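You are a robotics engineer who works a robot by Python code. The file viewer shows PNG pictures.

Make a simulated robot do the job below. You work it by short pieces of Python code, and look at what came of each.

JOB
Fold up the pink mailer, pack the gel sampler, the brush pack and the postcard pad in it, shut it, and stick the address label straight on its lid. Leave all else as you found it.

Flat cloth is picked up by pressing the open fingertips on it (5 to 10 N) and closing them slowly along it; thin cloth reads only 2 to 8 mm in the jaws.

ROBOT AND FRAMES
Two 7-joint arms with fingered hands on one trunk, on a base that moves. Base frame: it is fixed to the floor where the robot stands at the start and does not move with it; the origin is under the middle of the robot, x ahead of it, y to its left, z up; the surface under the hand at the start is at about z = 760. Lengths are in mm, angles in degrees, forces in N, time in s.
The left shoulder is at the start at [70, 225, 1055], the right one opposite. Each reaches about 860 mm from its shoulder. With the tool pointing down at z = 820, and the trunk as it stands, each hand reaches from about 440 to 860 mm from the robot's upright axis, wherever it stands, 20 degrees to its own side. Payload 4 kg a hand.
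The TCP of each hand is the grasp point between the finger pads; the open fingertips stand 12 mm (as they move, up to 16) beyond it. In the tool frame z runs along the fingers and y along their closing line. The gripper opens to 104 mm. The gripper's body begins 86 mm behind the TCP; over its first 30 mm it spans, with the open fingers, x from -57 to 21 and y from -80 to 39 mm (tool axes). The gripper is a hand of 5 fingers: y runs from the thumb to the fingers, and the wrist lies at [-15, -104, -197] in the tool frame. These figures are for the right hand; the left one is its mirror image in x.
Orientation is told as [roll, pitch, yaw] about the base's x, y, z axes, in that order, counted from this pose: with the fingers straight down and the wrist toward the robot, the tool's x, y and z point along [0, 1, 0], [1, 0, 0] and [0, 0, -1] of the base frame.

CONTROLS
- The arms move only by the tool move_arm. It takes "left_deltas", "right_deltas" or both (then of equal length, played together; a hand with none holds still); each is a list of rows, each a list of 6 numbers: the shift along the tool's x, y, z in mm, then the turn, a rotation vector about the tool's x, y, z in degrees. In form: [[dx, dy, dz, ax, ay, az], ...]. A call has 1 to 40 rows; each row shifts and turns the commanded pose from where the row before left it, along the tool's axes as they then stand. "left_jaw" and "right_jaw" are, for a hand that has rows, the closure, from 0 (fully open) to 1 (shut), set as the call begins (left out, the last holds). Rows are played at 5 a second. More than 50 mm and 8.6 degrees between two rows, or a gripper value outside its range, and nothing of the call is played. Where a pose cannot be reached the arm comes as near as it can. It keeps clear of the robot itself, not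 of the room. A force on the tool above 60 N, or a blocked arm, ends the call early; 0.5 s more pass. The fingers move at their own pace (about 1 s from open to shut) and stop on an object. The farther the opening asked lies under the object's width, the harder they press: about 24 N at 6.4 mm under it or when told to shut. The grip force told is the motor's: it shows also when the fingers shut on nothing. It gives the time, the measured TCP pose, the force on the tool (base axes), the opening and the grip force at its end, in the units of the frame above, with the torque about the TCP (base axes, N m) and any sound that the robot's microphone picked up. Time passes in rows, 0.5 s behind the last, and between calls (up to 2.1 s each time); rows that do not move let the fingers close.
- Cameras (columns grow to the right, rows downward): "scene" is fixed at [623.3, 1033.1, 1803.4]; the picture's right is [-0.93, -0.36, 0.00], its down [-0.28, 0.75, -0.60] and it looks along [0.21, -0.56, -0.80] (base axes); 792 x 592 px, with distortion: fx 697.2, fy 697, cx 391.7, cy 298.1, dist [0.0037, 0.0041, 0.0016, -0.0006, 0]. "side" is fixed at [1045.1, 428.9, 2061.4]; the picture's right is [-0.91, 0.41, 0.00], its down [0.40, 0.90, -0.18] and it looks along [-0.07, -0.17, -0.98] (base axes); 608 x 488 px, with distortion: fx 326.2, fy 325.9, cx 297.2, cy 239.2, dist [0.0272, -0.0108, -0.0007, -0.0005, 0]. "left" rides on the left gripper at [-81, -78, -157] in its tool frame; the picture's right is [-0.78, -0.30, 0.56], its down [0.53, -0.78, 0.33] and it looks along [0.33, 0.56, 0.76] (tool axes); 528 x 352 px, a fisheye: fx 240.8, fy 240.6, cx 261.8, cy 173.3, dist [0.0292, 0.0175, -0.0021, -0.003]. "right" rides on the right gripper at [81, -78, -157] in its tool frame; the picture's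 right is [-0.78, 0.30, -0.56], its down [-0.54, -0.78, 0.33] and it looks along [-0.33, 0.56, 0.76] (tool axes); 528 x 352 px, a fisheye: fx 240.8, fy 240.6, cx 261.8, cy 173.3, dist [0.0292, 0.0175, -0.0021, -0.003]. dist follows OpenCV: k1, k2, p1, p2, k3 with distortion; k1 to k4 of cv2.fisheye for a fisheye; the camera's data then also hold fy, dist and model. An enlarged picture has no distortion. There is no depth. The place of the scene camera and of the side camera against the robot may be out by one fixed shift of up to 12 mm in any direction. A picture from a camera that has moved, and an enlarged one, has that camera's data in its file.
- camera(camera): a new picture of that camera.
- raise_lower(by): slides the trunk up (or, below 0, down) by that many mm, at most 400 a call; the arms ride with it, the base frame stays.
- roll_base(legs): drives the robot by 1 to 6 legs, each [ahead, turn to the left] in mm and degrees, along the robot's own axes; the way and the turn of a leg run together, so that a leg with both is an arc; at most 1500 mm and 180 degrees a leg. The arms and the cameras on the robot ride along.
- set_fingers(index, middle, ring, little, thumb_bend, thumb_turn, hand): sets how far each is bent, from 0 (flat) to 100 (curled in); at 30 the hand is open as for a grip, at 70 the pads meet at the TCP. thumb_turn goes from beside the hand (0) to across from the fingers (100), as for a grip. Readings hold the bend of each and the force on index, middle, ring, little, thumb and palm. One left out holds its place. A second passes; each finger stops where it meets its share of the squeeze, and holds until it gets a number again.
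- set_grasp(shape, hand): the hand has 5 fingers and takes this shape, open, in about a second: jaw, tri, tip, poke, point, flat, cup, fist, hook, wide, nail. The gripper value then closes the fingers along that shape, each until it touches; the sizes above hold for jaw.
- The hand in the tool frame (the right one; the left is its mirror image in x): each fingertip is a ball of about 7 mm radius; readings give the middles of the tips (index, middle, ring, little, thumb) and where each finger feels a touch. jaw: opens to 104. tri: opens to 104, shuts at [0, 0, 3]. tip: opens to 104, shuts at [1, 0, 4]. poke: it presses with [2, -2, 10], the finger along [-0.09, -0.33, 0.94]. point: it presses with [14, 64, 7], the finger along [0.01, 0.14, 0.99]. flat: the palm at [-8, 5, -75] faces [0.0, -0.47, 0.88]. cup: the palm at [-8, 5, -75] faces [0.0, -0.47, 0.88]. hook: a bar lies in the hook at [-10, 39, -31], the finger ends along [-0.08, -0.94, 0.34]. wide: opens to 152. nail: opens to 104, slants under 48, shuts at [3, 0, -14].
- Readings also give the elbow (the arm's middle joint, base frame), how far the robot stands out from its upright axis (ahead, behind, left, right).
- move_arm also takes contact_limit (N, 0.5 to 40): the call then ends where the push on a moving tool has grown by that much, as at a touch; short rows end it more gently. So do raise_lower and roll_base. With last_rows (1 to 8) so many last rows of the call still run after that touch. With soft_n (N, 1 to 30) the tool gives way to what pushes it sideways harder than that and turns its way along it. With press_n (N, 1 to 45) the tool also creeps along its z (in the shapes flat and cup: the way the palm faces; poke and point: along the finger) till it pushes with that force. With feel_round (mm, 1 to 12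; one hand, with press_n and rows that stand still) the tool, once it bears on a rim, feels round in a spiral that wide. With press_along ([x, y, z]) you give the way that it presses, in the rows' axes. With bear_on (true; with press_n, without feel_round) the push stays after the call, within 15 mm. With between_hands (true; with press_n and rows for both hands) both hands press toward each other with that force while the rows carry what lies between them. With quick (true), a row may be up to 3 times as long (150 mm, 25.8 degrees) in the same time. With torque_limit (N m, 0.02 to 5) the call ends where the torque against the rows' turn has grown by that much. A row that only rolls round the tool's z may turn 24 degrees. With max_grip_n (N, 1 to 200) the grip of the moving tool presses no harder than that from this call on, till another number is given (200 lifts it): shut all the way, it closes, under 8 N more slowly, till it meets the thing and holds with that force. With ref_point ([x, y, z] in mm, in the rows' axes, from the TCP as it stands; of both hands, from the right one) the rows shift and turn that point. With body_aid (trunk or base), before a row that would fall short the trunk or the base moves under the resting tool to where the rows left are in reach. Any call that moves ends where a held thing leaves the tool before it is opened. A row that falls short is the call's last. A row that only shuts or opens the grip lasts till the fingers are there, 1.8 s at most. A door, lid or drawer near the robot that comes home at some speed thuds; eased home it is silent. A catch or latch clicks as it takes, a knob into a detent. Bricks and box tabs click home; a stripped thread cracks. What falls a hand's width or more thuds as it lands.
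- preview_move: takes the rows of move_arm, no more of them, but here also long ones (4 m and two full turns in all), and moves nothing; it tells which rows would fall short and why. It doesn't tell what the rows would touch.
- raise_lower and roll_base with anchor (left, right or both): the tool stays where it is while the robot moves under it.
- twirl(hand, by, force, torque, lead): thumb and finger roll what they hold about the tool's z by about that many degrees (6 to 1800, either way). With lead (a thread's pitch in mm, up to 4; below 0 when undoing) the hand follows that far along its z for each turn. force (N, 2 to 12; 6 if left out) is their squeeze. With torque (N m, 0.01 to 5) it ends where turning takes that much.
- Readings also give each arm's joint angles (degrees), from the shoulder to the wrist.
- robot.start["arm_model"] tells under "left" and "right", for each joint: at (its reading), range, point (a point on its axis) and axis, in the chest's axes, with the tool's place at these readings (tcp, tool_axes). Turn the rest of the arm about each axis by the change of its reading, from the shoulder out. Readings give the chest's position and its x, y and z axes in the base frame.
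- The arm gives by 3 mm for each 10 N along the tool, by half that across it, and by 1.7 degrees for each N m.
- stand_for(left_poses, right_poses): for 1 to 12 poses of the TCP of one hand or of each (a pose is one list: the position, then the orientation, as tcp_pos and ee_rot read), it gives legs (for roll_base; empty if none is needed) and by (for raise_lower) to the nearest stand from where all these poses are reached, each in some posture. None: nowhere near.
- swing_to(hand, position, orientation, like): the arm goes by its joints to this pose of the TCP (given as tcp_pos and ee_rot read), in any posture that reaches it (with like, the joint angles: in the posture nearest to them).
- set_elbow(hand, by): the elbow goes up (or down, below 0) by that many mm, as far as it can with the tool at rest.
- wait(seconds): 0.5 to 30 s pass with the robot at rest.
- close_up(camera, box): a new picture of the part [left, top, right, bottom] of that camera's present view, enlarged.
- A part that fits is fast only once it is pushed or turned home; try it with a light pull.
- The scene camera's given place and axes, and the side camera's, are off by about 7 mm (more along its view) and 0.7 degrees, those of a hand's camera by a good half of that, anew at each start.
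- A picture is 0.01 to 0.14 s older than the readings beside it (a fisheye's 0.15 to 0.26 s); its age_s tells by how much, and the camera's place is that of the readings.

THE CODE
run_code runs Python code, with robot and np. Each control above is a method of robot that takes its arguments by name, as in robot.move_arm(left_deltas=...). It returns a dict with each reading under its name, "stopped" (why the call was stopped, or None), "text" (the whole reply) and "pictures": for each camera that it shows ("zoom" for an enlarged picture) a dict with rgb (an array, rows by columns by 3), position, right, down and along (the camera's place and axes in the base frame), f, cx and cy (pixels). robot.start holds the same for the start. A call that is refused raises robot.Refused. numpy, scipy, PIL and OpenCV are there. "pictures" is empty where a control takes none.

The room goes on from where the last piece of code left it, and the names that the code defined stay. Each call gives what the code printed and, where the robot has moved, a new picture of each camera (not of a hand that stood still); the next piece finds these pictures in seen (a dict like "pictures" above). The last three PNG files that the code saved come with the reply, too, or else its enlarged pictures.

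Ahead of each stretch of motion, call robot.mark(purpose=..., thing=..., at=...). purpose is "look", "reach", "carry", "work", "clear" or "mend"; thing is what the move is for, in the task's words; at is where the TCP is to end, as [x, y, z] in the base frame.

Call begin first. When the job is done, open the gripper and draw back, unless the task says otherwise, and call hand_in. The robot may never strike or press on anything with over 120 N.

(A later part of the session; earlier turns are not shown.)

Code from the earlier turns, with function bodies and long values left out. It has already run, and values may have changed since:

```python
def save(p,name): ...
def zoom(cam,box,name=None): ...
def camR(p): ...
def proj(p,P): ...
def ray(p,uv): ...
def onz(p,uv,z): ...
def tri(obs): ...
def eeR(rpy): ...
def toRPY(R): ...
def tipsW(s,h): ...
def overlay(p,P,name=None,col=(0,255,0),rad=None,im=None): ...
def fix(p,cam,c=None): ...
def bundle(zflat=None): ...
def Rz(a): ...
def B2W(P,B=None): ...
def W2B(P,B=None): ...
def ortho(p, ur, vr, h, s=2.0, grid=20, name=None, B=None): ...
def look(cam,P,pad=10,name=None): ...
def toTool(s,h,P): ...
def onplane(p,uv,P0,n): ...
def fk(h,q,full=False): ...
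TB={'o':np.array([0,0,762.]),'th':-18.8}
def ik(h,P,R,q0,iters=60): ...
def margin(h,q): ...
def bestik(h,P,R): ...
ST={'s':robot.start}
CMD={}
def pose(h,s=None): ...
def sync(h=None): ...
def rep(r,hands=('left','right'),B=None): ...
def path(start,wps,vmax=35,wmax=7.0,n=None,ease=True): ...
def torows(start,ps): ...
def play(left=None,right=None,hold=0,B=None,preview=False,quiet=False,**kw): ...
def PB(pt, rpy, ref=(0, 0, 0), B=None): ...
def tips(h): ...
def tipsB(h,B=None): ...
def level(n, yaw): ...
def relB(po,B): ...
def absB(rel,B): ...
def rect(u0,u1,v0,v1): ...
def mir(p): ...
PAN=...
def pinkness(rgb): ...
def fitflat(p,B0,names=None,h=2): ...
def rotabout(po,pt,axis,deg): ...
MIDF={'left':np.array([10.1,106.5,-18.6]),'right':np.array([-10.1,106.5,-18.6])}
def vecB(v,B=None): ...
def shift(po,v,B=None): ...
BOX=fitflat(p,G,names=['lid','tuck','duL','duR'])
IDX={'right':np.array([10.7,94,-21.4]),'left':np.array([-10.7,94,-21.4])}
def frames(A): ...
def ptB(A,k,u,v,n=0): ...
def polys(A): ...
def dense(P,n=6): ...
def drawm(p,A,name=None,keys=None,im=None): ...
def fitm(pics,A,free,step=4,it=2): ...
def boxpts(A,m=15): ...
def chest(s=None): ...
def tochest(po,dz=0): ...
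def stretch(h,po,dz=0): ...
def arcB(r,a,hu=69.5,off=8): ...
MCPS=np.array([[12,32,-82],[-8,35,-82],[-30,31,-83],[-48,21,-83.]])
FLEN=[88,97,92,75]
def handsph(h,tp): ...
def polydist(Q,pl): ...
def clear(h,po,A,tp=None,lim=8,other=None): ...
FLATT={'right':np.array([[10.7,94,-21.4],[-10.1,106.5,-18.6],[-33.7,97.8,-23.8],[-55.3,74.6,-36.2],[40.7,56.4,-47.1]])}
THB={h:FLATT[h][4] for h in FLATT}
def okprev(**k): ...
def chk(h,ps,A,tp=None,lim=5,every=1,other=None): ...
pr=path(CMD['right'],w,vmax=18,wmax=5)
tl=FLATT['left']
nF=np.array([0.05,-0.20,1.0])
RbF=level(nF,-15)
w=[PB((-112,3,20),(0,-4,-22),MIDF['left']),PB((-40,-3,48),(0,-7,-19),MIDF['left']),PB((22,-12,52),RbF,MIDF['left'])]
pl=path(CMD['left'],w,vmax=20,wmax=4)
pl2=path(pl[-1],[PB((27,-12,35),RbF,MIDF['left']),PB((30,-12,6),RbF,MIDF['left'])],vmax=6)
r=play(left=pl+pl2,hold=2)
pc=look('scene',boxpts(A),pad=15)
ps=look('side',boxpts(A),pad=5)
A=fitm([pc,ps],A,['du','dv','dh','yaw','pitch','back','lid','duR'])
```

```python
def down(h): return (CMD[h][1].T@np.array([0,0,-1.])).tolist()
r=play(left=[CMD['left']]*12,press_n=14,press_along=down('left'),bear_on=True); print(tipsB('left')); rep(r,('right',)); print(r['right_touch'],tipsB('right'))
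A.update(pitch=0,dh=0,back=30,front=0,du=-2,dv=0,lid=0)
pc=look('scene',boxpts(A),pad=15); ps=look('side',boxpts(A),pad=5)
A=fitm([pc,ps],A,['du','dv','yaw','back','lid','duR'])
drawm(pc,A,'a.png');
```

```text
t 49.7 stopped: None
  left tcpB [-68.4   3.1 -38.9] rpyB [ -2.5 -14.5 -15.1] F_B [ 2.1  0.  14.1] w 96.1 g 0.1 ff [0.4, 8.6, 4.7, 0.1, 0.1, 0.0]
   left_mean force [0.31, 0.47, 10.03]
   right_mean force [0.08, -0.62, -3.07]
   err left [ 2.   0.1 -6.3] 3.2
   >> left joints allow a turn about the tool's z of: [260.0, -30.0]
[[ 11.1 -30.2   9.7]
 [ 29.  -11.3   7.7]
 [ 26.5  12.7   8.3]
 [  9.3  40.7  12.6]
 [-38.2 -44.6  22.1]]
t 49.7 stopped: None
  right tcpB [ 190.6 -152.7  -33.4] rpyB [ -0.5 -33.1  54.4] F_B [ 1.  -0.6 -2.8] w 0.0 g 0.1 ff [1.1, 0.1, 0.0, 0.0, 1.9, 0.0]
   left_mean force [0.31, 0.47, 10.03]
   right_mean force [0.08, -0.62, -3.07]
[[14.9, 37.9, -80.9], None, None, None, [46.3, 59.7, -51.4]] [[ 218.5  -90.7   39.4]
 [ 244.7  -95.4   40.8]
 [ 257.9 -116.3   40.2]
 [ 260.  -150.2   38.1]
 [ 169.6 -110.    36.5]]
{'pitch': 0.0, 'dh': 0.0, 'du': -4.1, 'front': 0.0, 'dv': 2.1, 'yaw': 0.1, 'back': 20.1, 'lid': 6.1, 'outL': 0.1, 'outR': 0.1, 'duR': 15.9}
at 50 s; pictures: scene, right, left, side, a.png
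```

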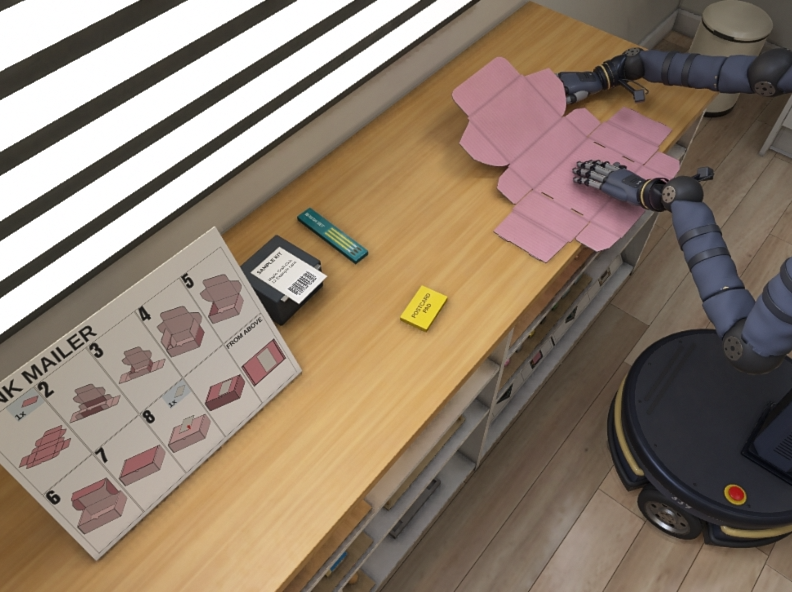

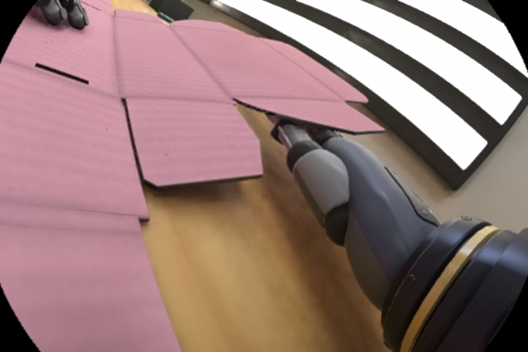

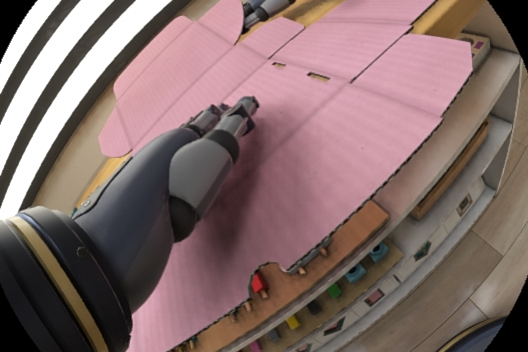

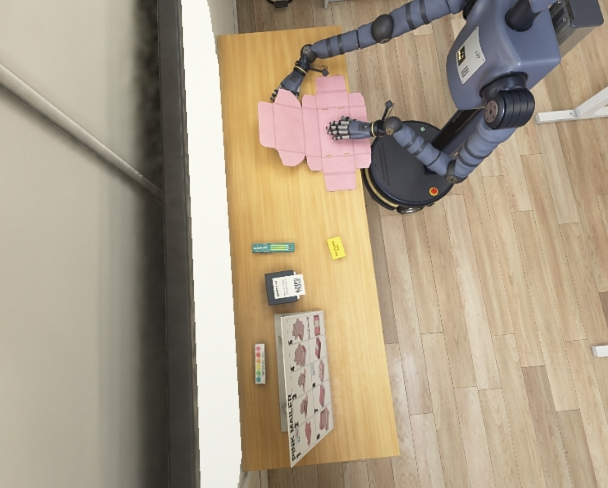

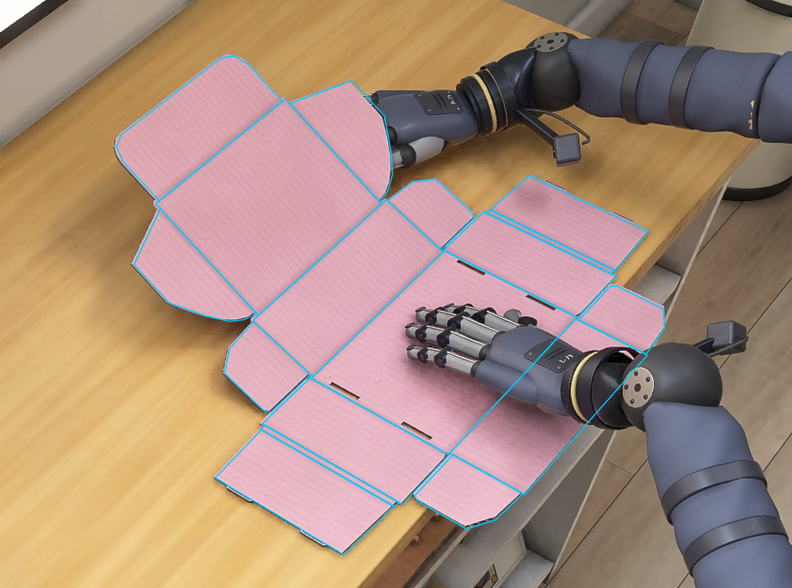

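```python
BOX={'o':B2W([A['du'],A['dv'],0]),'th':BOX['th']+A['yaw']}; A.update(du=0,dv=0,yaw=0)
def thumbarc(th,yaw,v,pitch,r=107): return PB((69.5+r*np.cos(np.radians(th)),v,1+r*np.sin(np.radians(th))),(0,pitch,yaw),THB['right'])
ks=[(30,60,-103,-35),(42,68,-95,-36),(55,77,-90,-35),(70,88,-87,-32),(86,97,-86,-30),(100,100,-86,-28),(115,102,-86,-26),(128,102,-86,-24)]
for k in ks:
    q=thumbarc(*k); AA=dict(A,back=k[0]+2,lid=7,duR=5); print(k,int(stretch('right',q)),int(bestik('right',*tochest(q))[0]),clear('right',q,AA,lim=5,other=(pose('left'),None)),clear('left',pose('left'),{k_:v for k_,v in AA.items()},lim=10).keys()&{'x'}, {a:b for a,b in clear('left',pose('left'),dict(AA,dh=-30),lim=10).items()})
pr=path(CMD['right'],[thumbarc(*k) for k in ks[:5]],vmax=12,wmax=3.5); print(len(pr))
okprev(right=pr)
robot.mark(purpose='work',thing='pink mailer',at=pr[-1][0].tolist())
r=play(right=pr,hold=2); rep(r,('left',)); print(r['right_touch'],tipsB('right'))
A.update(back=86,lid=7,duR=10)
pc=look('scene',boxpts(A),pad=15); ps=look('side',boxpts(A),pad=10)
A=fitm([pc,ps],A,['du','dv','yaw','back','lid','duR'])
drawm(pc,A,'a.png');drawm(ps,A,'b.png');
```

```text
(30, 60, -103, -35) 635 20 {'indexP/duR': -8, 'palm/duR': -8, 'thumbM/duR': -2, 'thumbT/lid': -1, 'thumbT/duR': -1, 'indexM/duR': 1, 'thenar/duR': 2} set() {'middleT/table': 1, 'ringT/table': 1, 'indexT/table': 3, 'littleT/table': 6, 'middleM/table': 8, 'ringM/table': 9}
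(42, 68, -95, -36) 644 -99 {'palm/duR': -7, 'thenar/duR': -2, 'thumbT/lid': -1, 'thumbM/duR': -1, 'indexP/duR': 0, 'thumbM/lid': 1, 'thumbT/duR': 2} set() {'middleT/table': 1, 'ringT/table': 1, 'indexT/table': 3, 'littleT/table': 6, 'middleM/table': 8, 'ringM/table': 9}
(55, 77, -90, -35) 650 -99 {'thumbT/lid': -1, 'thumbM/lid': 0, 'thumbM/duR': 0, 'thenar/duR': 2, 'palm/duR': 4} set() {'middleT/table': 1, 'ringT/table': 1, 'indexT/table': 3, 'littleT/table': 6, 'middleM/table': 8, 'ringM/table': 9}
(70, 88, -87, -32) 655 -99 {'thumbT/lid': -1, 'thumbM/lid': 1, 'thumbM/duR': 1} set() {'middleT/table': 1, 'ringT/table': 1, 'indexT/table': 3, 'littleT/table': 6, 'middleM/table': 8, 'ringM/table': 9}
(86, 97, -86, -30) 653 -99 {'thumbT/lid': -1, 'thumbM/lid': 3, 'thumbM/duR': 3} set() {'middleT/table': 1, 'ringT/table': 1, 'indexT/table': 3, 'littleT/table': 6, 'middleM/table': 8, 'ringM/table': 9}
(100, 100, -86, -28) 636 18 {'thumbT/lid': -1, 'thumbM/lid': 3, 'thumbM/duR': 4} set() {'middleT/table': 1, 'ringT/table': 1, 'indexT/table': 3, 'littleT/table': 6, 'middleM/table': 8, 'ringM/table': 9}
(115, 102, -86, -26) 618 35 {'thumbT/lid': -1, 'thumbM/lid': 3, 'thumbM/duR': 4} set() {'middleT/table': 1, 'ringT/table': 1, 'indexT/table': 3, 'littleT/table': 6, 'middleT/back': 8, 'middleM/table': 8, 'ringM/table': 9}
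(128, 102, -86, -24) 600 46 {'thumbT/lid': -1, 'thumbM/lid': 3, 'thumbM/duR': 3} set() {'middleT/back': -4, 'middleM/back': -3, 'ringT/back': -2, 'middleM/lid': -2, 'ringM/back': -1, 'middleP/lid': -1, 'ringP/lid': -1}
15
Traceback (most recent call last):
  File "code36", line 8, in <module>
    okprev(right=pr)
    ~~~~~~^^^^^^^^^^
  File "code33", line 6, in okprev
    if 'every row is in reach' not in t: raise Exception(t)
                                         ^^^^^^^^^^^^^^^^^^
Exception: right hand would fall short: row 5, 6, 8, 10 (row 5: joint 4 at its end (1 is at the shoulder); short by 5.0 mm and 2.0 degrees; the last pose is in reach with the trunk moved by -50.0 mm; with body_aid the robot looks for a place from which the rows are in reach)
right fingertips at the last pose, as now bent (base frame): [[688.0, -225.0, 866.0], [713.0, -219.0, 866.0], [733.0, -233.0, 866.0], [748.0, -263.0, 865.0], [650.0, -262.0, 866.0]]
at 50 s; pictures: scene, side
```

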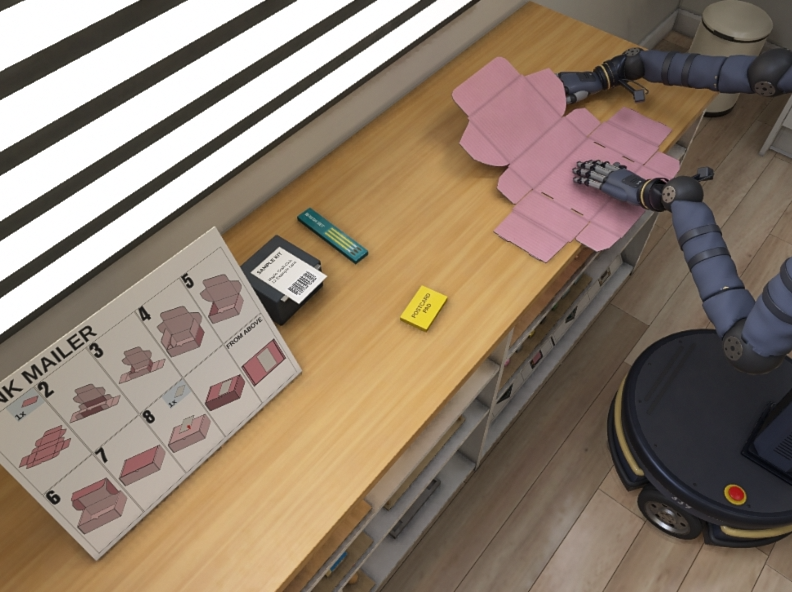

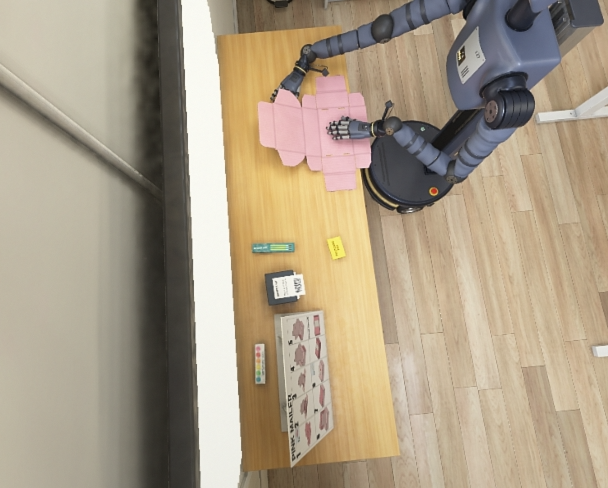

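```python
ks=[]
for th,v,pt in[(30,-103,-34),(42,-96,-33),(55,-90,-31),(70,-87,-28),(86,-86,-25),(100,-86,-23),(112,-86,-21),(124,-86,-20)]:
    for yaw in range(98,40,-1):
        if stretch('right',thumbarc(th,yaw,v,pt))<626: break
    ks.append((th,yaw,v,pt)); print(ks[-1],clear('right',thumbarc(*ks[-1]),dict(A,back=th+2,lid=7,duR=15),lim=3,other=(pose('left'),None)))
pr=path(CMD['right'],[thumbarc(*k) for k in ks[:5]],vmax=12,wmax=3.5); print(len(pr))
okprev(right=pr)
robot.mark(purpose='work',thing='pink mailer',at=pr[-1][0].tolist())
r=play(right=pr,hold=2); rep(r,('left',)); print(r['right_touch'],tipsB('right'))
A.update(back=86,lid=7,duR=10)
pc=look('scene',boxpts(A),pad=15); ps=look('side',boxpts(A),pad=10)
A=fitm([pc,ps],A,['du','dv','yaw','back','lid','duR'])
drawm(pc,A,'a.png');drawm(ps,A,'b.png');
```

```text
(30, 57, -103, -34) {'palm/duR': -4, 'thumbT/lid': -1, 'indexP/duR': -1, 'thumbT/duR': -1, 'thumbM/duR': 0, 'indexM/duR': 3}
(42, 64, -96, -33) {'palm/duR': -2, 'thumbT/lid': -1, 'thumbM/duR': -1, 'thumbM/lid': 1, 'thumbT/duR': 1, 'thenar/duR': 2}
(55, 71, -90, -31) {'thumbM/lid': -2, 'thumbM/duR': -2, 'thumbT/lid': -1, 'thenar/duR': 2}
(70, 80, -87, -28) {'thumbM/lid': -1, 'thumbT/lid': -1, 'thumbM/duR': -1}
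(86, 90, -86, -25) {'thumbT/lid': -1, 'thumbM/lid': 2, 'thumbM/duR': 2}
(100, 98, -86, -23) {'thumbT/lid': -1}
(112, 98, -86, -21) {'thumbT/lid': -1}
(124, 98, -86, -20) {'thumbT/lid': -1}
14
t 53.4 stopped: None
  right tcpB [ 117.1 -117.    41.1] rpyB [ -0.1 -24.7  90. ] F_B [1.4 0.9 0.5] w 96.0 g 0.0 ff [0.0, 0.0, 0.1, 0.0, 1.8, 0.0]
   left_mean force [0.9, 0.21, 14.56]
   right_mean force [2.04, 0.12, -0.01]
   err right [-0.6  0.2 -0.1] 0.3
   >> right joints allow a turn about the tool's z of: [210.0, -10.0]
t 53.4 stopped: None
  left tcpB [-63.6  -1.4 -38.6] rpyB [ -2.5 -14.6 -15.3] F_B [ 1.  -0.2 14.7] w 96.1 g 0.0 ff [0.1, 10.9, 3.6, 0.0, 0.0, 0.0]
   left_mean force [0.9, 0.21, 14.56]
   right_mean force [2.04, 0.12, -0.01]
[None, None, None, None, [48.9, 62.3, -48.1]] [[103.9 -40.5 103.5]
 [127.9 -28.9 103. ]
 [150.8 -38.2 103.6]
 [172.3 -64.4 105.2]
 [ 75.5 -84.7 107.3]]
{'pitch': 0.0, 'dh': 0.0, 'du': -0.8, 'front': 0.0, 'dv': -0.7, 'yaw': -0.3, 'back': 88.0, 'lid': 6.4, 'outL': 0.1, 'outR': 0.1, 'duR': 1.5}
at 53 s; pictures: scene, right, side, a.png, b.png
```

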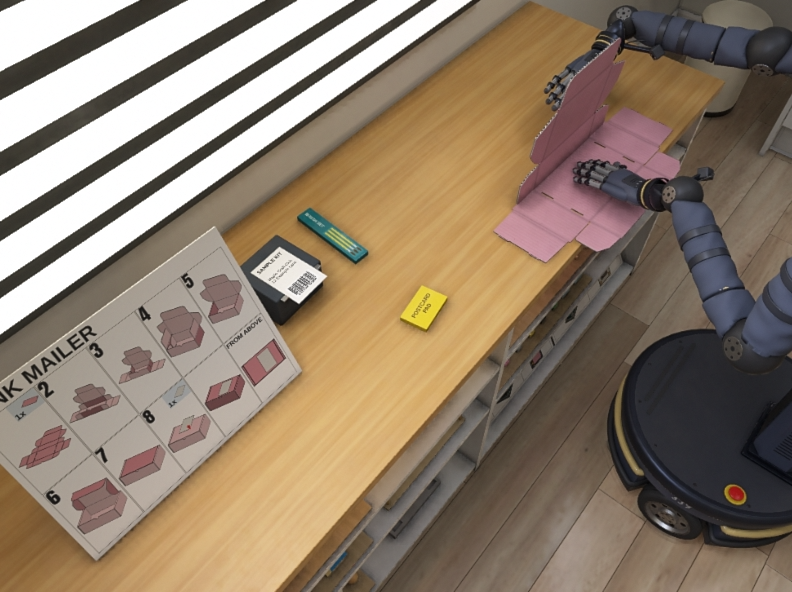

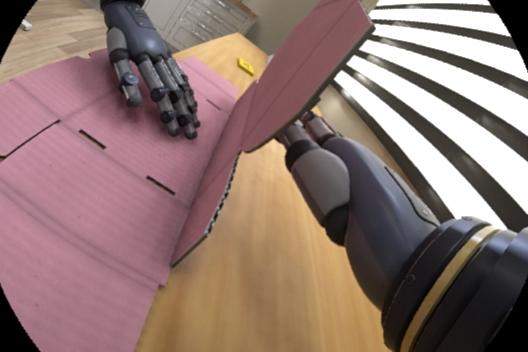

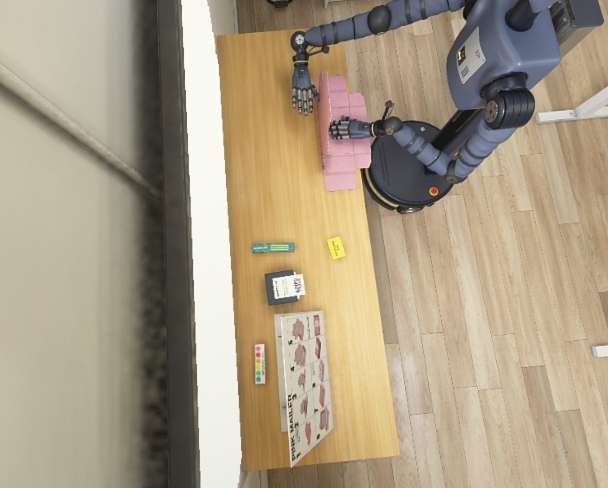

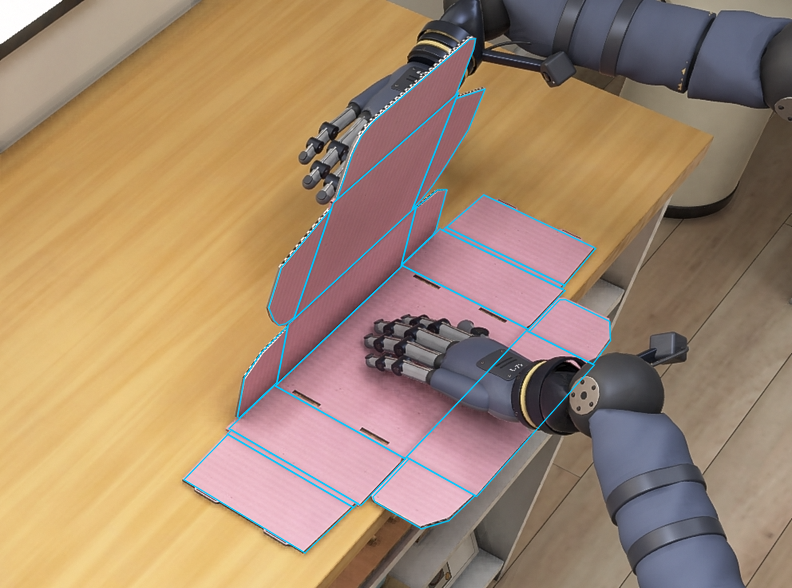

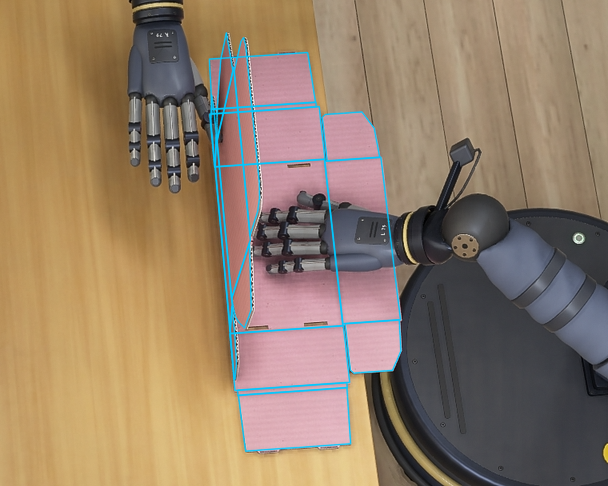

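```python
pr=path(CMD['right'],[thumbarc(100,96,-86,-23),thumbarc(110,98,-86,-21)],vmax=9,wmax=3.5)
pr2=path(pr[-1],[thumbarc(100,96,-86,-23),thumbarc(86,89,-86,-25),thumbarc(72,81,-88,-27)],vmax=13,wmax=4)
okprev(right=pr+pr2)
robot.mark(purpose='work',thing='pink mailer',at=pr[-1][0].tolist())
r=play(right=pr,hold=2); print(r['right_touch'],tipsB('right')[4])
A.update(back=112)
pc=look('scene',boxpts(A),pad=15); ps=look('side',boxpts(A),pad=10)
A=fitm([pc,ps],A,['du','dv','yaw','back','lid'],it=1)
r=play(right=pr2,hold=2); print(r['right_finger forces'],tipsB('right')[4])
A.update(back=88,lid=0)
pc=look('scene',boxpts(A),pad=15); ps=look('side',boxpts(A),pad=10)
A=fitm([pc,ps],A,['du','dv','yaw','back','lid','duR'])
drawm(pc,A,'a.png');drawm(ps,A,'b.png');
```

```text
t 55.8 stopped: None
  right tcpB [  77.8 -115.9   36.9] rpyB [  0.4 -21.2  97.9] F_B [ 2.  -0.5  0.2] w 96.0 g 0.0 ff [0.0, 0.1, 0.0, 0.0, 1.8, 0.0]
   left_mean force [0.39, 0.08, 13.02]
   right_mean force [1.48, -0.29, 0.75]
   err right [-0.4 -0.1 -0.5] 0.4
   >> right joints allow a turn about the tool's z of: [190.0, -20.0]
[None, None, None, None, [50.0, 58.4, -39.7]] [ 31.2 -86.8 101.5]
{'pitch': 0.0, 'dh': 0.0, 'du': -0.4, 'front': 0.0, 'dv': -0.5, 'yaw': -0.3, 'back': 113.2, 'lid': 7.5, 'outL': 0.1, 'outR': 0.1, 'duR': 1.5}
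t 58.8 stopped: None
  right tcpB [ 137.1 -121.4   33.5] rpyB [ -0.2 -26.8  81.3] F_B [ 0.   0.  -0.5] w 96.0 g 0.1 ff [0.0, 0.0, 0.0, 0.0, 0.4, 0.1]
   left_mean force [0.82, 0.21, 14.19]
   right_mean force [0.68, -0.24, -0.29]
   err right [-1.2  1.5 -1.7] 0.3
   >> right joints allow a turn about the tool's z of: [200.0, -10.0]
[0.0, 0.0, 0.0, 0.0, 0.4, 0.1] [100.2 -85.1 101.2]
{'pitch': 0.0, 'dh': 0.0, 'du': -0.5, 'front': 0.0, 'dv': -0.4, 'yaw': -0.2, 'back': 75.8, 'lid': 3.5, 'outL': 0.1, 'outR': 0.1, 'duR': 2.4}
at 59 s; pictures: scene, right, side, a.png, b.png
```

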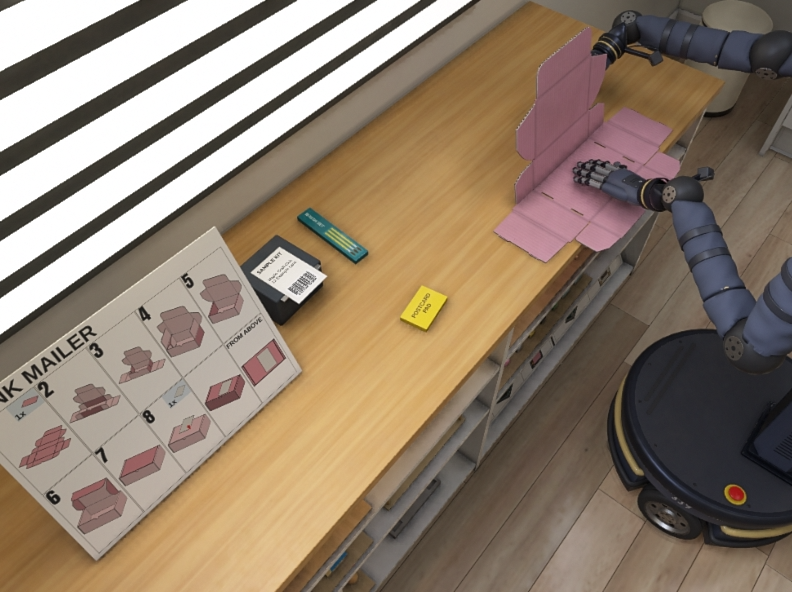

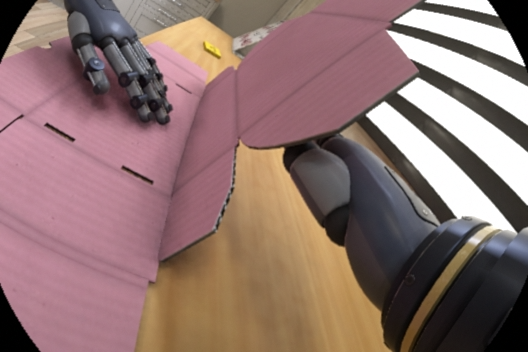

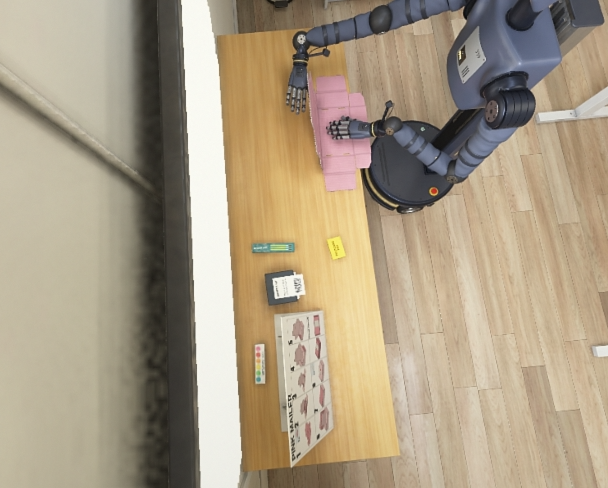

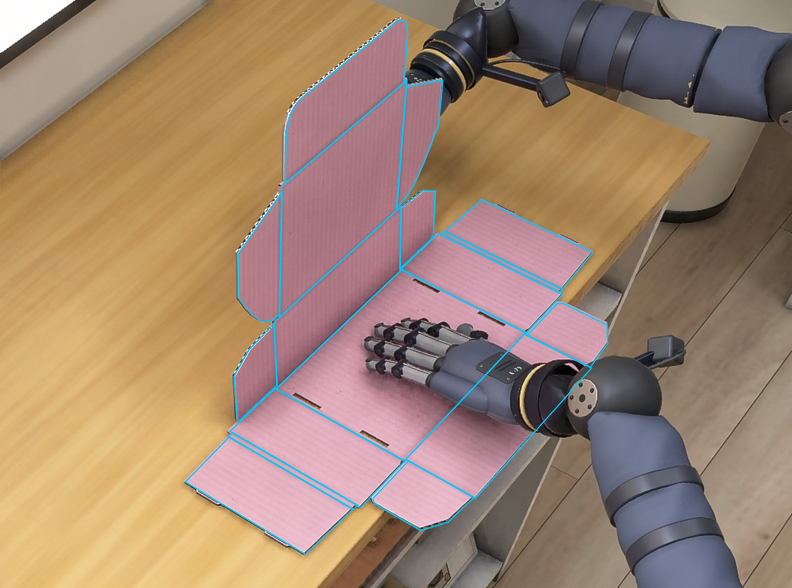

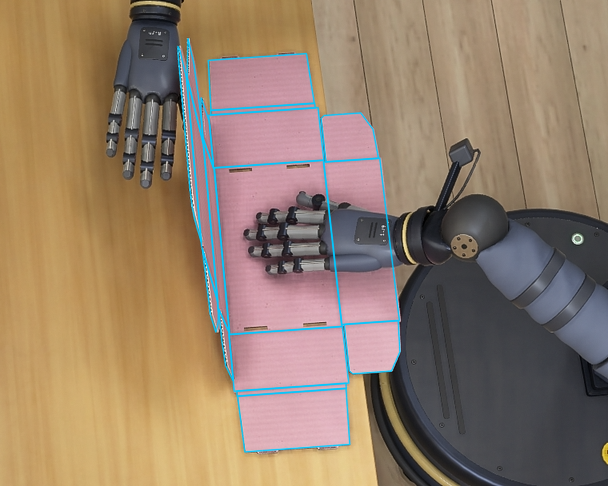

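```python
tw=tipsW(ST['s'],'left'); P,R=CMD['left']
gl=rotabout(CMD['left'],tw[1]+[0,0,-3],R[:,0],9.0)
print(toRPY(Rz(-BOX['th'])@gl[1]),W2B(gl[0]+tips('left')@gl[1].T))
if toRPY(Rz(-BOX['th'])@gl[1])[1]>-14: gl=rotabout(CMD['left'],tw[1]+[0,0,-3],R[:,0],-9.0)
print(toRPY(Rz(-BOX['th'])@gl[1]),W2B(gl[0]+tips('left')@gl[1].T))
for b in(140,145,150): print(b,clear('left',gl,dict(A,back=b,lid=8,dh=0),lim=12))
print({k:v for k,v in clear('left',gl,dict(A,back=145,lid=8),lim=30).items()})
C,rr,nm=handsph('left',tips('left')); X=W2B(gl[0]+C@gl[1].T)
for b in(140,145,150):
    F=frames(dict(A,back=b,lid=8)); print(b,[(k,nm[int(np.argmin(polydist((X-F[k][1])@F[k][0],PAN[k])-rr))],round((polydist((X-F[k][1])@F[k][0],PAN[k])-rr).min())) for k in('back','lid','tuck','duL')])
ks=[(86,89,-86,-25),(100,96,-86,-23),(115,98,-86,-21),(128,98,-86,-19),(140,98,-86,-17)]
for k in ks: print(k,clear('right',thumbarc(*k),dict(A,back=k[0]+2,lid=7),lim=6,other=(gl,None)))
```

```text
[ -2.4  -5.5 -15.6] [[ 16.2 -32.5  11.5]
 [ 33.9 -13.2   4.8]
 [ 31.8   9.9   8.2]
 [ 15.6  38.1  17.6]
 [-30.8 -47.3  30.5]]
[ -2.6 -23.5 -14.8] [[ 14.3 -32.2   7.7]
 [ 33.1 -13.    4.9]
 [ 30.1  10.3   5.5]
 [ 11.9  38.7   7.3]
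 [-36.3 -46.5  13.2]]
140 {'middleT/base': -4, 'ringT/base': -3, 'littleT/base': -2, 'middleT/table': -2, 'indexT/base': -1, 'ringT/table': -1, 'thenar/front': 0}
145 {'middleT/base': -4, 'ringT/base': -3, 'littleT/base': -2, 'middleT/table': -2, 'indexT/base': -1, 'ringT/table': -1, 'thenar/front': 0}
150 {'middleT/base': -4, 'ringT/base': -3, 'littleT/base': -2, 'middleT/table': -2, 'indexT/base': -1, 'ringT/table': -1, 'thenar/front': 0}
{'middleT/base': -4, 'ringT/base': -3, 'littleT/base': -2, 'middleT/table': -2, 'indexT/base': -1, 'ringT/table': -1, 'thenar/front': 0}
140 [('back', 'middleT', 13), ('lid', 'ringP', 19), ('tuck', 'wrist', 48), ('duL', 'littleP', 57)]
145 [('back', 'middleT', 10), ('lid', 'ringP', 12), ('tuck', 'wrist', 25), ('duL', 'palm', 50)]
150 [('back', 'ringM', 6), ('lid', 'ringP', 4), ('tuck', 'wrist', 1), ('duL', 'palm', 42)]
(86, 89, -86, -25) {'thumbT/lid': -1, 'thumbM/lid': 2, 'thumbM/duR': 3}
(100, 96, -86, -23) {'thumbT/lid': -1, 'thumbM/lid': 4, 'thumbM/duR': 4}
(115, 98, -86, -21) {'thumbT/lid': -1, 'thumbM/lid': 4, 'thumbM/duR': 4}
(128, 98, -86, -19) {'thumbT/lid': -1, 'thumbM/lid': 4, 'thumbM/duR': 4}
(140, 98, -86, -17) {'thumbT/lid': -1, 'indexT/lid': 3, 'thumbM/lid': 3, 'thumbM/duR': 4}
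at 59 s; pictures: none, as the robot has not moved
```

```python
gl=rotabout(CMD['left'],tw[1]+[0,0,-3],CMD['left'][1][:,0],-8.0)
pl=path(CMD['left'],[gl],wmax=2); okprev(left=pl)
robot.mark(purpose='work',thing='pink mailer',at=gl[0].tolist())
r=play(left=pl,hold=1,press_n=14,press_along=(gl[1].T@[0,0,-1.]).tolist(),bear_on=True); print(tipsB('left'))
assert r['left_contact_force'][2]>8
pr=path(CMD['right'],[thumbarc(*k) for k in ks],vmax=13,wmax=4)
pr2=path(pr[-1],[thumbarc(*k) for k in ks[-2::-1]]+[thumbarc(76,83,-88,-26)],vmax=15,wmax=4)
okprev(right=pr+pr2)
robot.mark(purpose='work',thing='pink mailer',at=pr[-1][0].tolist())
r=play(right=pr,hold=2); rep(r,('left',)); print(r['right_touch'],tipsB('right')[4])
A.update(back=142,lid=7)
pc=look('scene',boxpts(A),pad=15); ps=look('side',boxpts(A),pad=10)
A=fitm([pc,ps],A,['du','dv','yaw','back','lid'],it=1); drawm(pc,A,'a.png')
r=play(right=pr2,hold=2); print(r['right_finger forces'],tipsB('right')[4])
A.update(back=88,lid=2)
pc=look('scene',boxpts(A),pad=15); ps=look('side',boxpts(A),pad=10)
A=fitm([pc,ps],A,['du','dv','yaw','back','lid','duR'])
drawm(pc,A,'b.png');
```

```text
t 60.9 stopped: None
  left tcpB [-59.8  -2.9 -49.9] rpyB [ -2.9 -21.8 -14.6] F_B [ 1.4 -1.4 11.7] w 96.1 g 0.0 ff [0.0, 9.7, 1.9, 0.0, 0.0, 0.0]
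   err left [-1.8 -1.5  2.2] 0.7
   >> left joints allow a turn about the tool's z of: [290.0, -20.0]
[[ 13.4 -33.4   9.2]
 [ 32.2 -14.2   5.9]
 [ 29.1   9.    6.7]
 [ 10.9  37.5   9.1]
 [-36.9 -47.9  16.1]]
t 64.3 stopped: None
  right tcpB [  34.4 -120.3    9.1] rpyB [  0.5 -17.5  97.6] F_B [ 3.8 -0.9  4.4] w 96.0 g 0.0 ff [0.0, 0.1, 0.0, 0.0, 5.9, 0.0]
   left_mean force [-0.19, 0.61, 13.74]
   right_mean force [3.8, -2.61, 3.34]
   err right [ 1.  -0.2  0.9] 0.7
   >> right joints allow a turn about the tool's z of: [180.0, -90.0]
t 64.3 stopped: None
  left tcpB [-59.2  -2.6 -50.6] rpyB [ -2.8 -22.3 -14.8] F_B [ 0.3  0.3 13.7] w 0.0 g 0.1 ff [1.2, 10.1, 2.6, 0.0, 0.0, 0.0]
   left_mean force [-0.19, 0.61, 13.74]
   right_mean force [3.8, -2.61, 3.34]
[None, None, None, None, [37.8, 63.2, -39.8]] [ -2.3 -82.9  73.3]
{'pitch': 0.0, 'dh': 0.0, 'du': -0.7, 'front': 0.0, 'dv': -0.8, 'yaw': -0.5, 'back': 136.2, 'lid': 11.6, 'outL': 0.1, 'outR': 0.1, 'duR': 2.4}
t 67.4 stopped: None
  right tcpB [ 131.8 -120.6   36.3] rpyB [  0.  -25.8  83.1] F_B [-0.3 -0.3  0. ] w 96.0 g 0.2 ff [0.0, 0.1, 0.0, 0.1, 0.2, 0.0]
   left_mean force [1.65, -0.27, 14.31]
   right_mean force [0.48, -0.21, -0.11]
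   err right [-0.4  2.2 -1.5] 0.2
   >> right joints allow a turn about the tool's z of: [200.0, -10.0]
[0.0, 0.1, 0.0, 0.1, 0.2, 0.0] [ 95.9 -85.6 103.7]
{'pitch': 0.0, 'dh': 0.0, 'du': -0.3, 'front': 0.0, 'dv': -0.2, 'yaw': -0.2, 'back': 78.9, 'lid': 2.7, 'outL': 0.1, 'outR': 0.1, 'duR': 2.9}
at 67 s; pictures: scene, right, left, side, a.png, b.png
```

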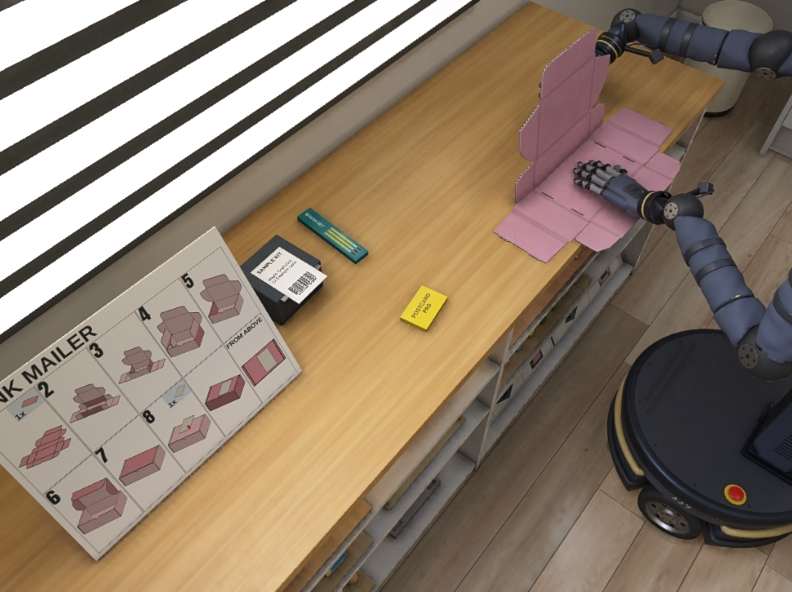

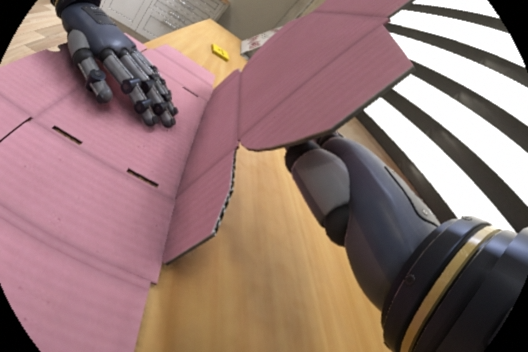

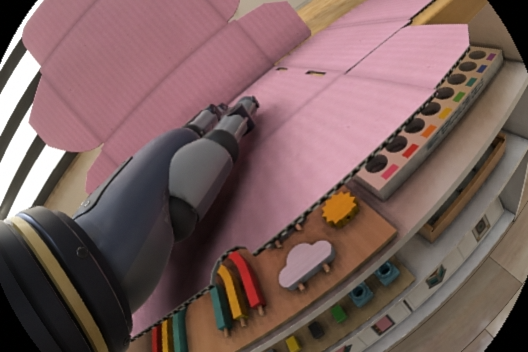

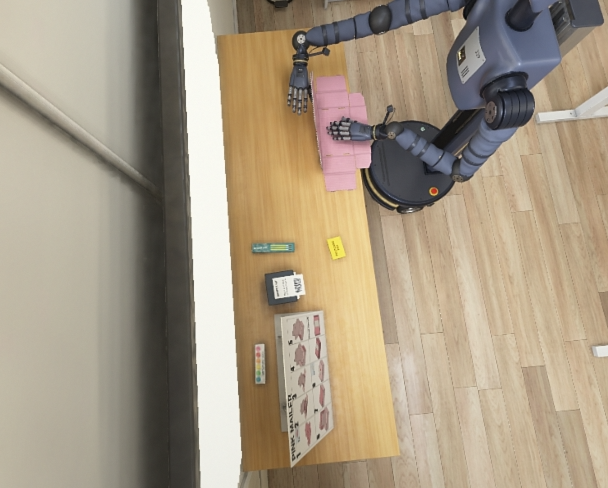

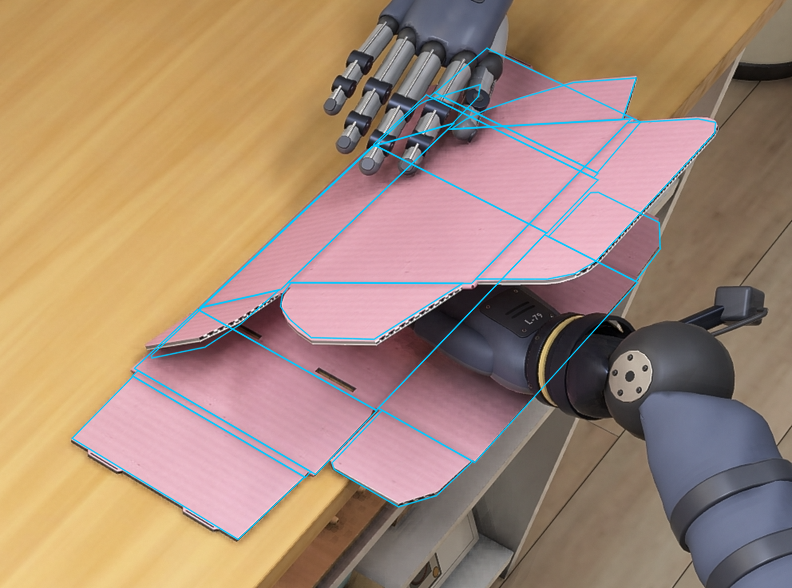

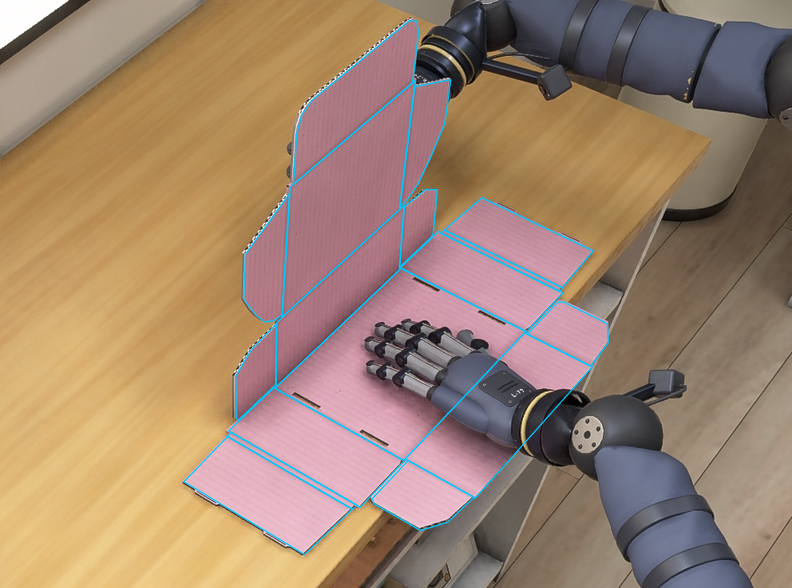

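```python
BOX={'o':B2W([A['du'],A['dv'],0]),'th':BOX['th']+A['yaw']}; A.update(du=0,dv=0,yaw=0); print(W2B(BOX['o'],TB),BOX['th'])
sync('left')
gl=shift(CMD['left'],(-44,0,0),TB); gl=rotabout(gl,tipsW(ST['s'],'left')[1],[0,0,1],1.0)
pl=path(CMD['left'],[gl],vmax=6); okprev(left=pl)
robot.mark(purpose='work',thing='pink mailer',at=gl[0].tolist())
r=play(left=pl,hold=2); print(tipsB('left',TB)[1])
A.update(du=-40,back=75)
pc=look('scene',boxpts(A),pad=15); ps=look('side',boxpts(A),pad=10)
A=fitm([pc,ps],A,['du','dv','yaw','back','lid'],step=6)
drawm(pc,A,'a.png');
```

```text
[624.6  47.8   0. ] -19.996657027968656
t 70.0 stopped: None
  left tcpB [-102.4   -6.3  -48.7] rpyB [ -2.8 -22.1 -13.5] F_B [ 3.8  0.  13.2] w 0.0 g 0.0 ff [0.0, 9.4, 3.7, 0.0, 0.0, 0.0]
   left_mean force [4.91, -1.54, 13.51]
   right_mean force [0.2, 0.13, 0.28]
   err left [ 0.7 -0.7  2.3] 0.2
   >> left joints allow a turn about the tool's z of: [300.0, -20.0]
[613.8  32.4   8.5]
{'pitch': 0.0, 'dh': 0.0, 'du': -26.0, 'front': 0.0, 'dv': -1.3, 'yaw': -1.0, 'back': 65.1, 'lid': 3.0, 'outL': 0.1, 'outR': 0.1, 'duR': 2.9}
at 70 s; pictures: scene, left, side, a.png
```

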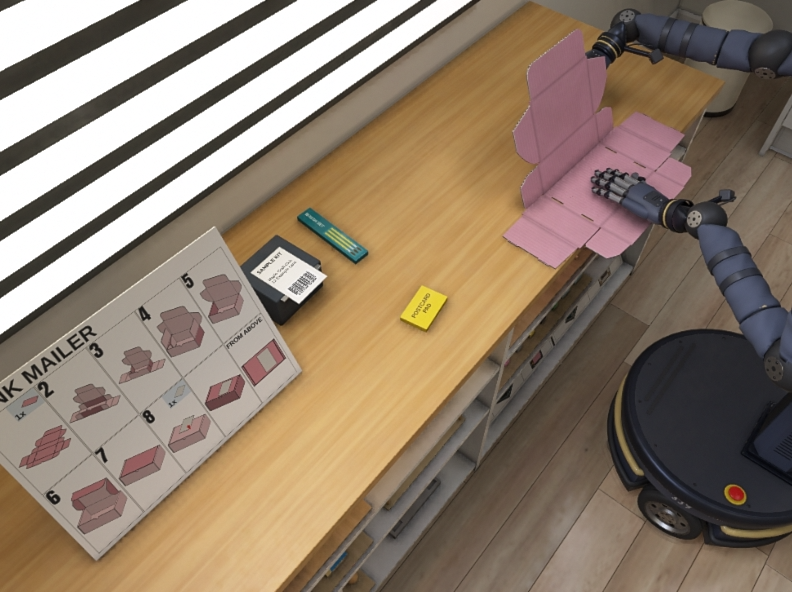

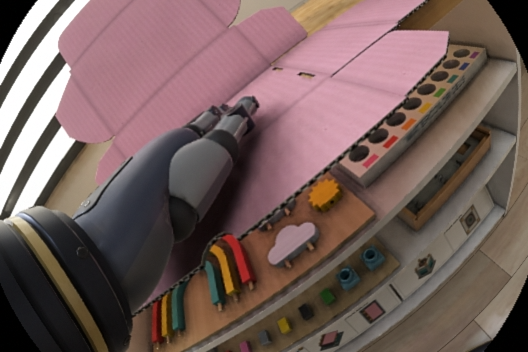

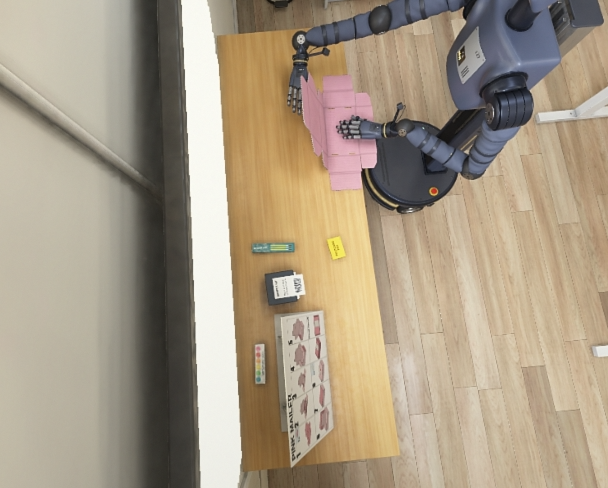

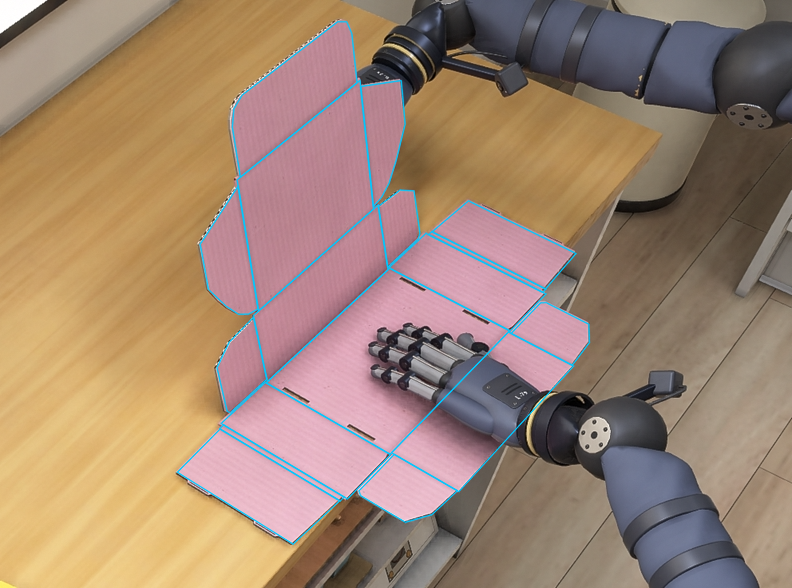

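```python
def rebase():
    global BOX
    BOX={'o':B2W([A.get('du',0),A.get('dv',0),0]),'th':BOX['th']+A.get('yaw',0)}; A.update(du=0,dv=0,yaw=0); print('BOX TB',W2B(BOX['o'],TB),round(BOX['th']-TB['th'],2))
rebase(); print(ST['s']['right_finger forces'])
def mind(h,po,A,keys,tp=None):
    C,rr,nm=handsph(h,tips(h) if tp is None else tp); X=W2B(po[0]+C@po[1].T); F=frames(A); o=[]
    for k in keys:
        d=polydist((X-F[k][1])@F[k][0],PAN[k])-rr-1; o.append((round(float(d.min())),k,nm[int(d.argmin())]))
    return sorted(o)[:3]
nF=np.array([0.05,-0.20,1.0])
for yaw in(-90,-100,-110):
  for u in(0,10,20):
    for v in (15,):
        q=PB((u,v,7),level(nF,yaw),MIDF['left']); print(yaw,u,v,mind('left',q,dict(A,front=130),['front','feL','back','beL','duL','lid'],FLATT['left']),int(stretch('left',q)),int(bestik('left',*tochest(q))[0]))
```

```text
BOX TB [598.6  47.1   0. ] -2.17
[0.0, 0.0, 0.0, 0.0, 0.1, 0.0]
-90 0 15 [(-14, 'feL', 'thenar'), (-11, 'front', 'thumbM'), (20, 'back', 'littleT')] 523 49
-90 10 15 [(-6, 'feL', 'thenar'), (-3, 'front', 'thumbM'), (11, 'back', 'littleT')] 532 48
-90 20 15 [(1, 'feL', 'thenar'), (2, 'back', 'littleT'), (4, 'front', 'thenar')] 540 47
-100 0 15 [(-3, 'front', 'thumbT'), (0, 'feL', 'thenar'), (15, 'back', 'littleT')] 558 39
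-100 10 15 [(5, 'front', 'thumbT'), (6, 'back', 'littleT'), (8, 'beL', 'palm')] 567 39
-100 20 15 [(-3, 'back', 'littleT'), (-1, 'beL', 'palm'), (10, 'duL', 'palm')] 576 39
-110 0 15 [(0, 'beL', 'palm'), (2, 'back', 'palm'), (6, 'front', 'thumbT')] 593 40
-110 10 15 [(-9, 'beL', 'palm'), (-7, 'back', 'palm'), (0, 'duL', 'palm')] 601 40
-110 20 15 [(-17, 'beL', 'palm'), (-16, 'back', 'palm'), (-6, 'duL', 'palm')] 610 40
at 70 s; pictures: none, as the robot has not moved
```

```python
JO=np.array([[6,59,3],[-11,59,4],[-28,60,0],[-43,57,-19],[0,-60,2.]]); JS=np.array([[6,7,4],[-11,7,4],[-27,8,0],[-42,10,-12],[0,-8,3.]])
def jawt(h,c):
    t=JO+(JS-JO)*c; t[:,2]+=4*c*(1-c)*3; return t*[1 if h=='right' else -1,1,1]
for yaw in(-80,-90):
  for u in(-5,2,8):
    q=PB((u,52,14),(0,0,yaw)); print(yaw,u,mind('left',q,dict(A,front=130),['front','feL'],jawt('left',.25)),mind('left',q,dict(A,back=88),['back','beL','duL','lid'],jawt('left',.25)),int(stretch('left',q)),int(bestik('left',*tochest(q))[0]))
def frontarc(th,r,v,pitch,yaw): return PB((-69-r*np.cos(np.radians(th)),v,1+r*np.sin(np.radians(th))),(0,pitch,yaw),MIDF['right'])
qL=PB((4,52,14),(0,0,-85))
fk_=[(-22,62,-25,-32,22),(-8,58,-25,-32,22),(15,56,-25,-28,20),(40,56,-25,-22,18),(65,56,-25,-15,15),(90,56,-25,-10,12),(108,56,-25,-6,12),(121,56,-25,-4,12)]
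for k in fk_:
    q=frontarc(*k); print(k,clear('right',q,dict(A,front=max(0,k[0]+8)),lim=4,other=(qL,jawt('left',.25))),int(stretch('right',q)),int(bestik('right',*tochest(q))[0]))
```

```text
-80 -5 [(-7, 'front', 'thenar'), (10, 'feL', 'thenar')] [(11, 'lid', 'palm'), (14, 'back', 'littleP'), (27, 'duL', 'palm')] 467 50
-80 2 [(-2, 'front', 'thenar'), (12, 'feL', 'thenar')] [(4, 'lid', 'palm'), (7, 'back', 'littleP'), (20, 'duL', 'palm')] 474 52
-80 8 [(4, 'front', 'thenar'), (16, 'feL', 'thenar')] [(-2, 'lid', 'palm'), (1, 'back', 'littleP'), (15, 'duL', 'palm')] 479 53
-90 -5 [(-3, 'front', 'thenar'), (10, 'feL', 'thenar')] [(12, 'lid', 'palm'), (17, 'duL', 'wrist'), (20, 'back', 'littleP')] 484 53
-90 2 [(4, 'front', 'thenar'), (14, 'feL', 'thenar')] [(5, 'lid', 'palm'), (10, 'duL', 'wrist'), (13, 'back', 'littleP')] 491 53
-90 8 [(9, 'front', 'thenar'), (18, 'feL', 'thenar')] [(-1, 'lid', 'palm'), (5, 'duL', 'wrist'), (7, 'back', 'littleP')] 496 53
(-22, 62, -25, -32, 22) {} 407 35
(-8, 58, -25, -32, 22) {'middleM/front': -7, 'ringM/front': -6, 'middleT/front': 0, 'ringT/front': 0, 'indexT/front': 3, 'littleT/front': 3} 393 32
(15, 56, -25, -28, 20) {'middleM/front': -2, 'ringM/front': -2, 'middleT/front': 0, 'ringT/front': 0} 359 24
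(40, 56, -25, -22, 18) {'middleT/front': 0, 'ringT/front': 0, 'middleM/front': 2, 'ringM/front': 3} 323 17
(65, 56, -25, -15, 15) {'middleT/front': 0, 'ringT/front': 2} 301 12
(90, 56, -25, -10, 12) {'middleT/front': 0} 302 12
(108, 56, -25, -6, 12) {'middleT/front': 1} 306 13
(121, 56, -25, -4, 12) {'middleT/front': 1} 314 15
at 70 s; pictures: none, as the robot has not moved
```

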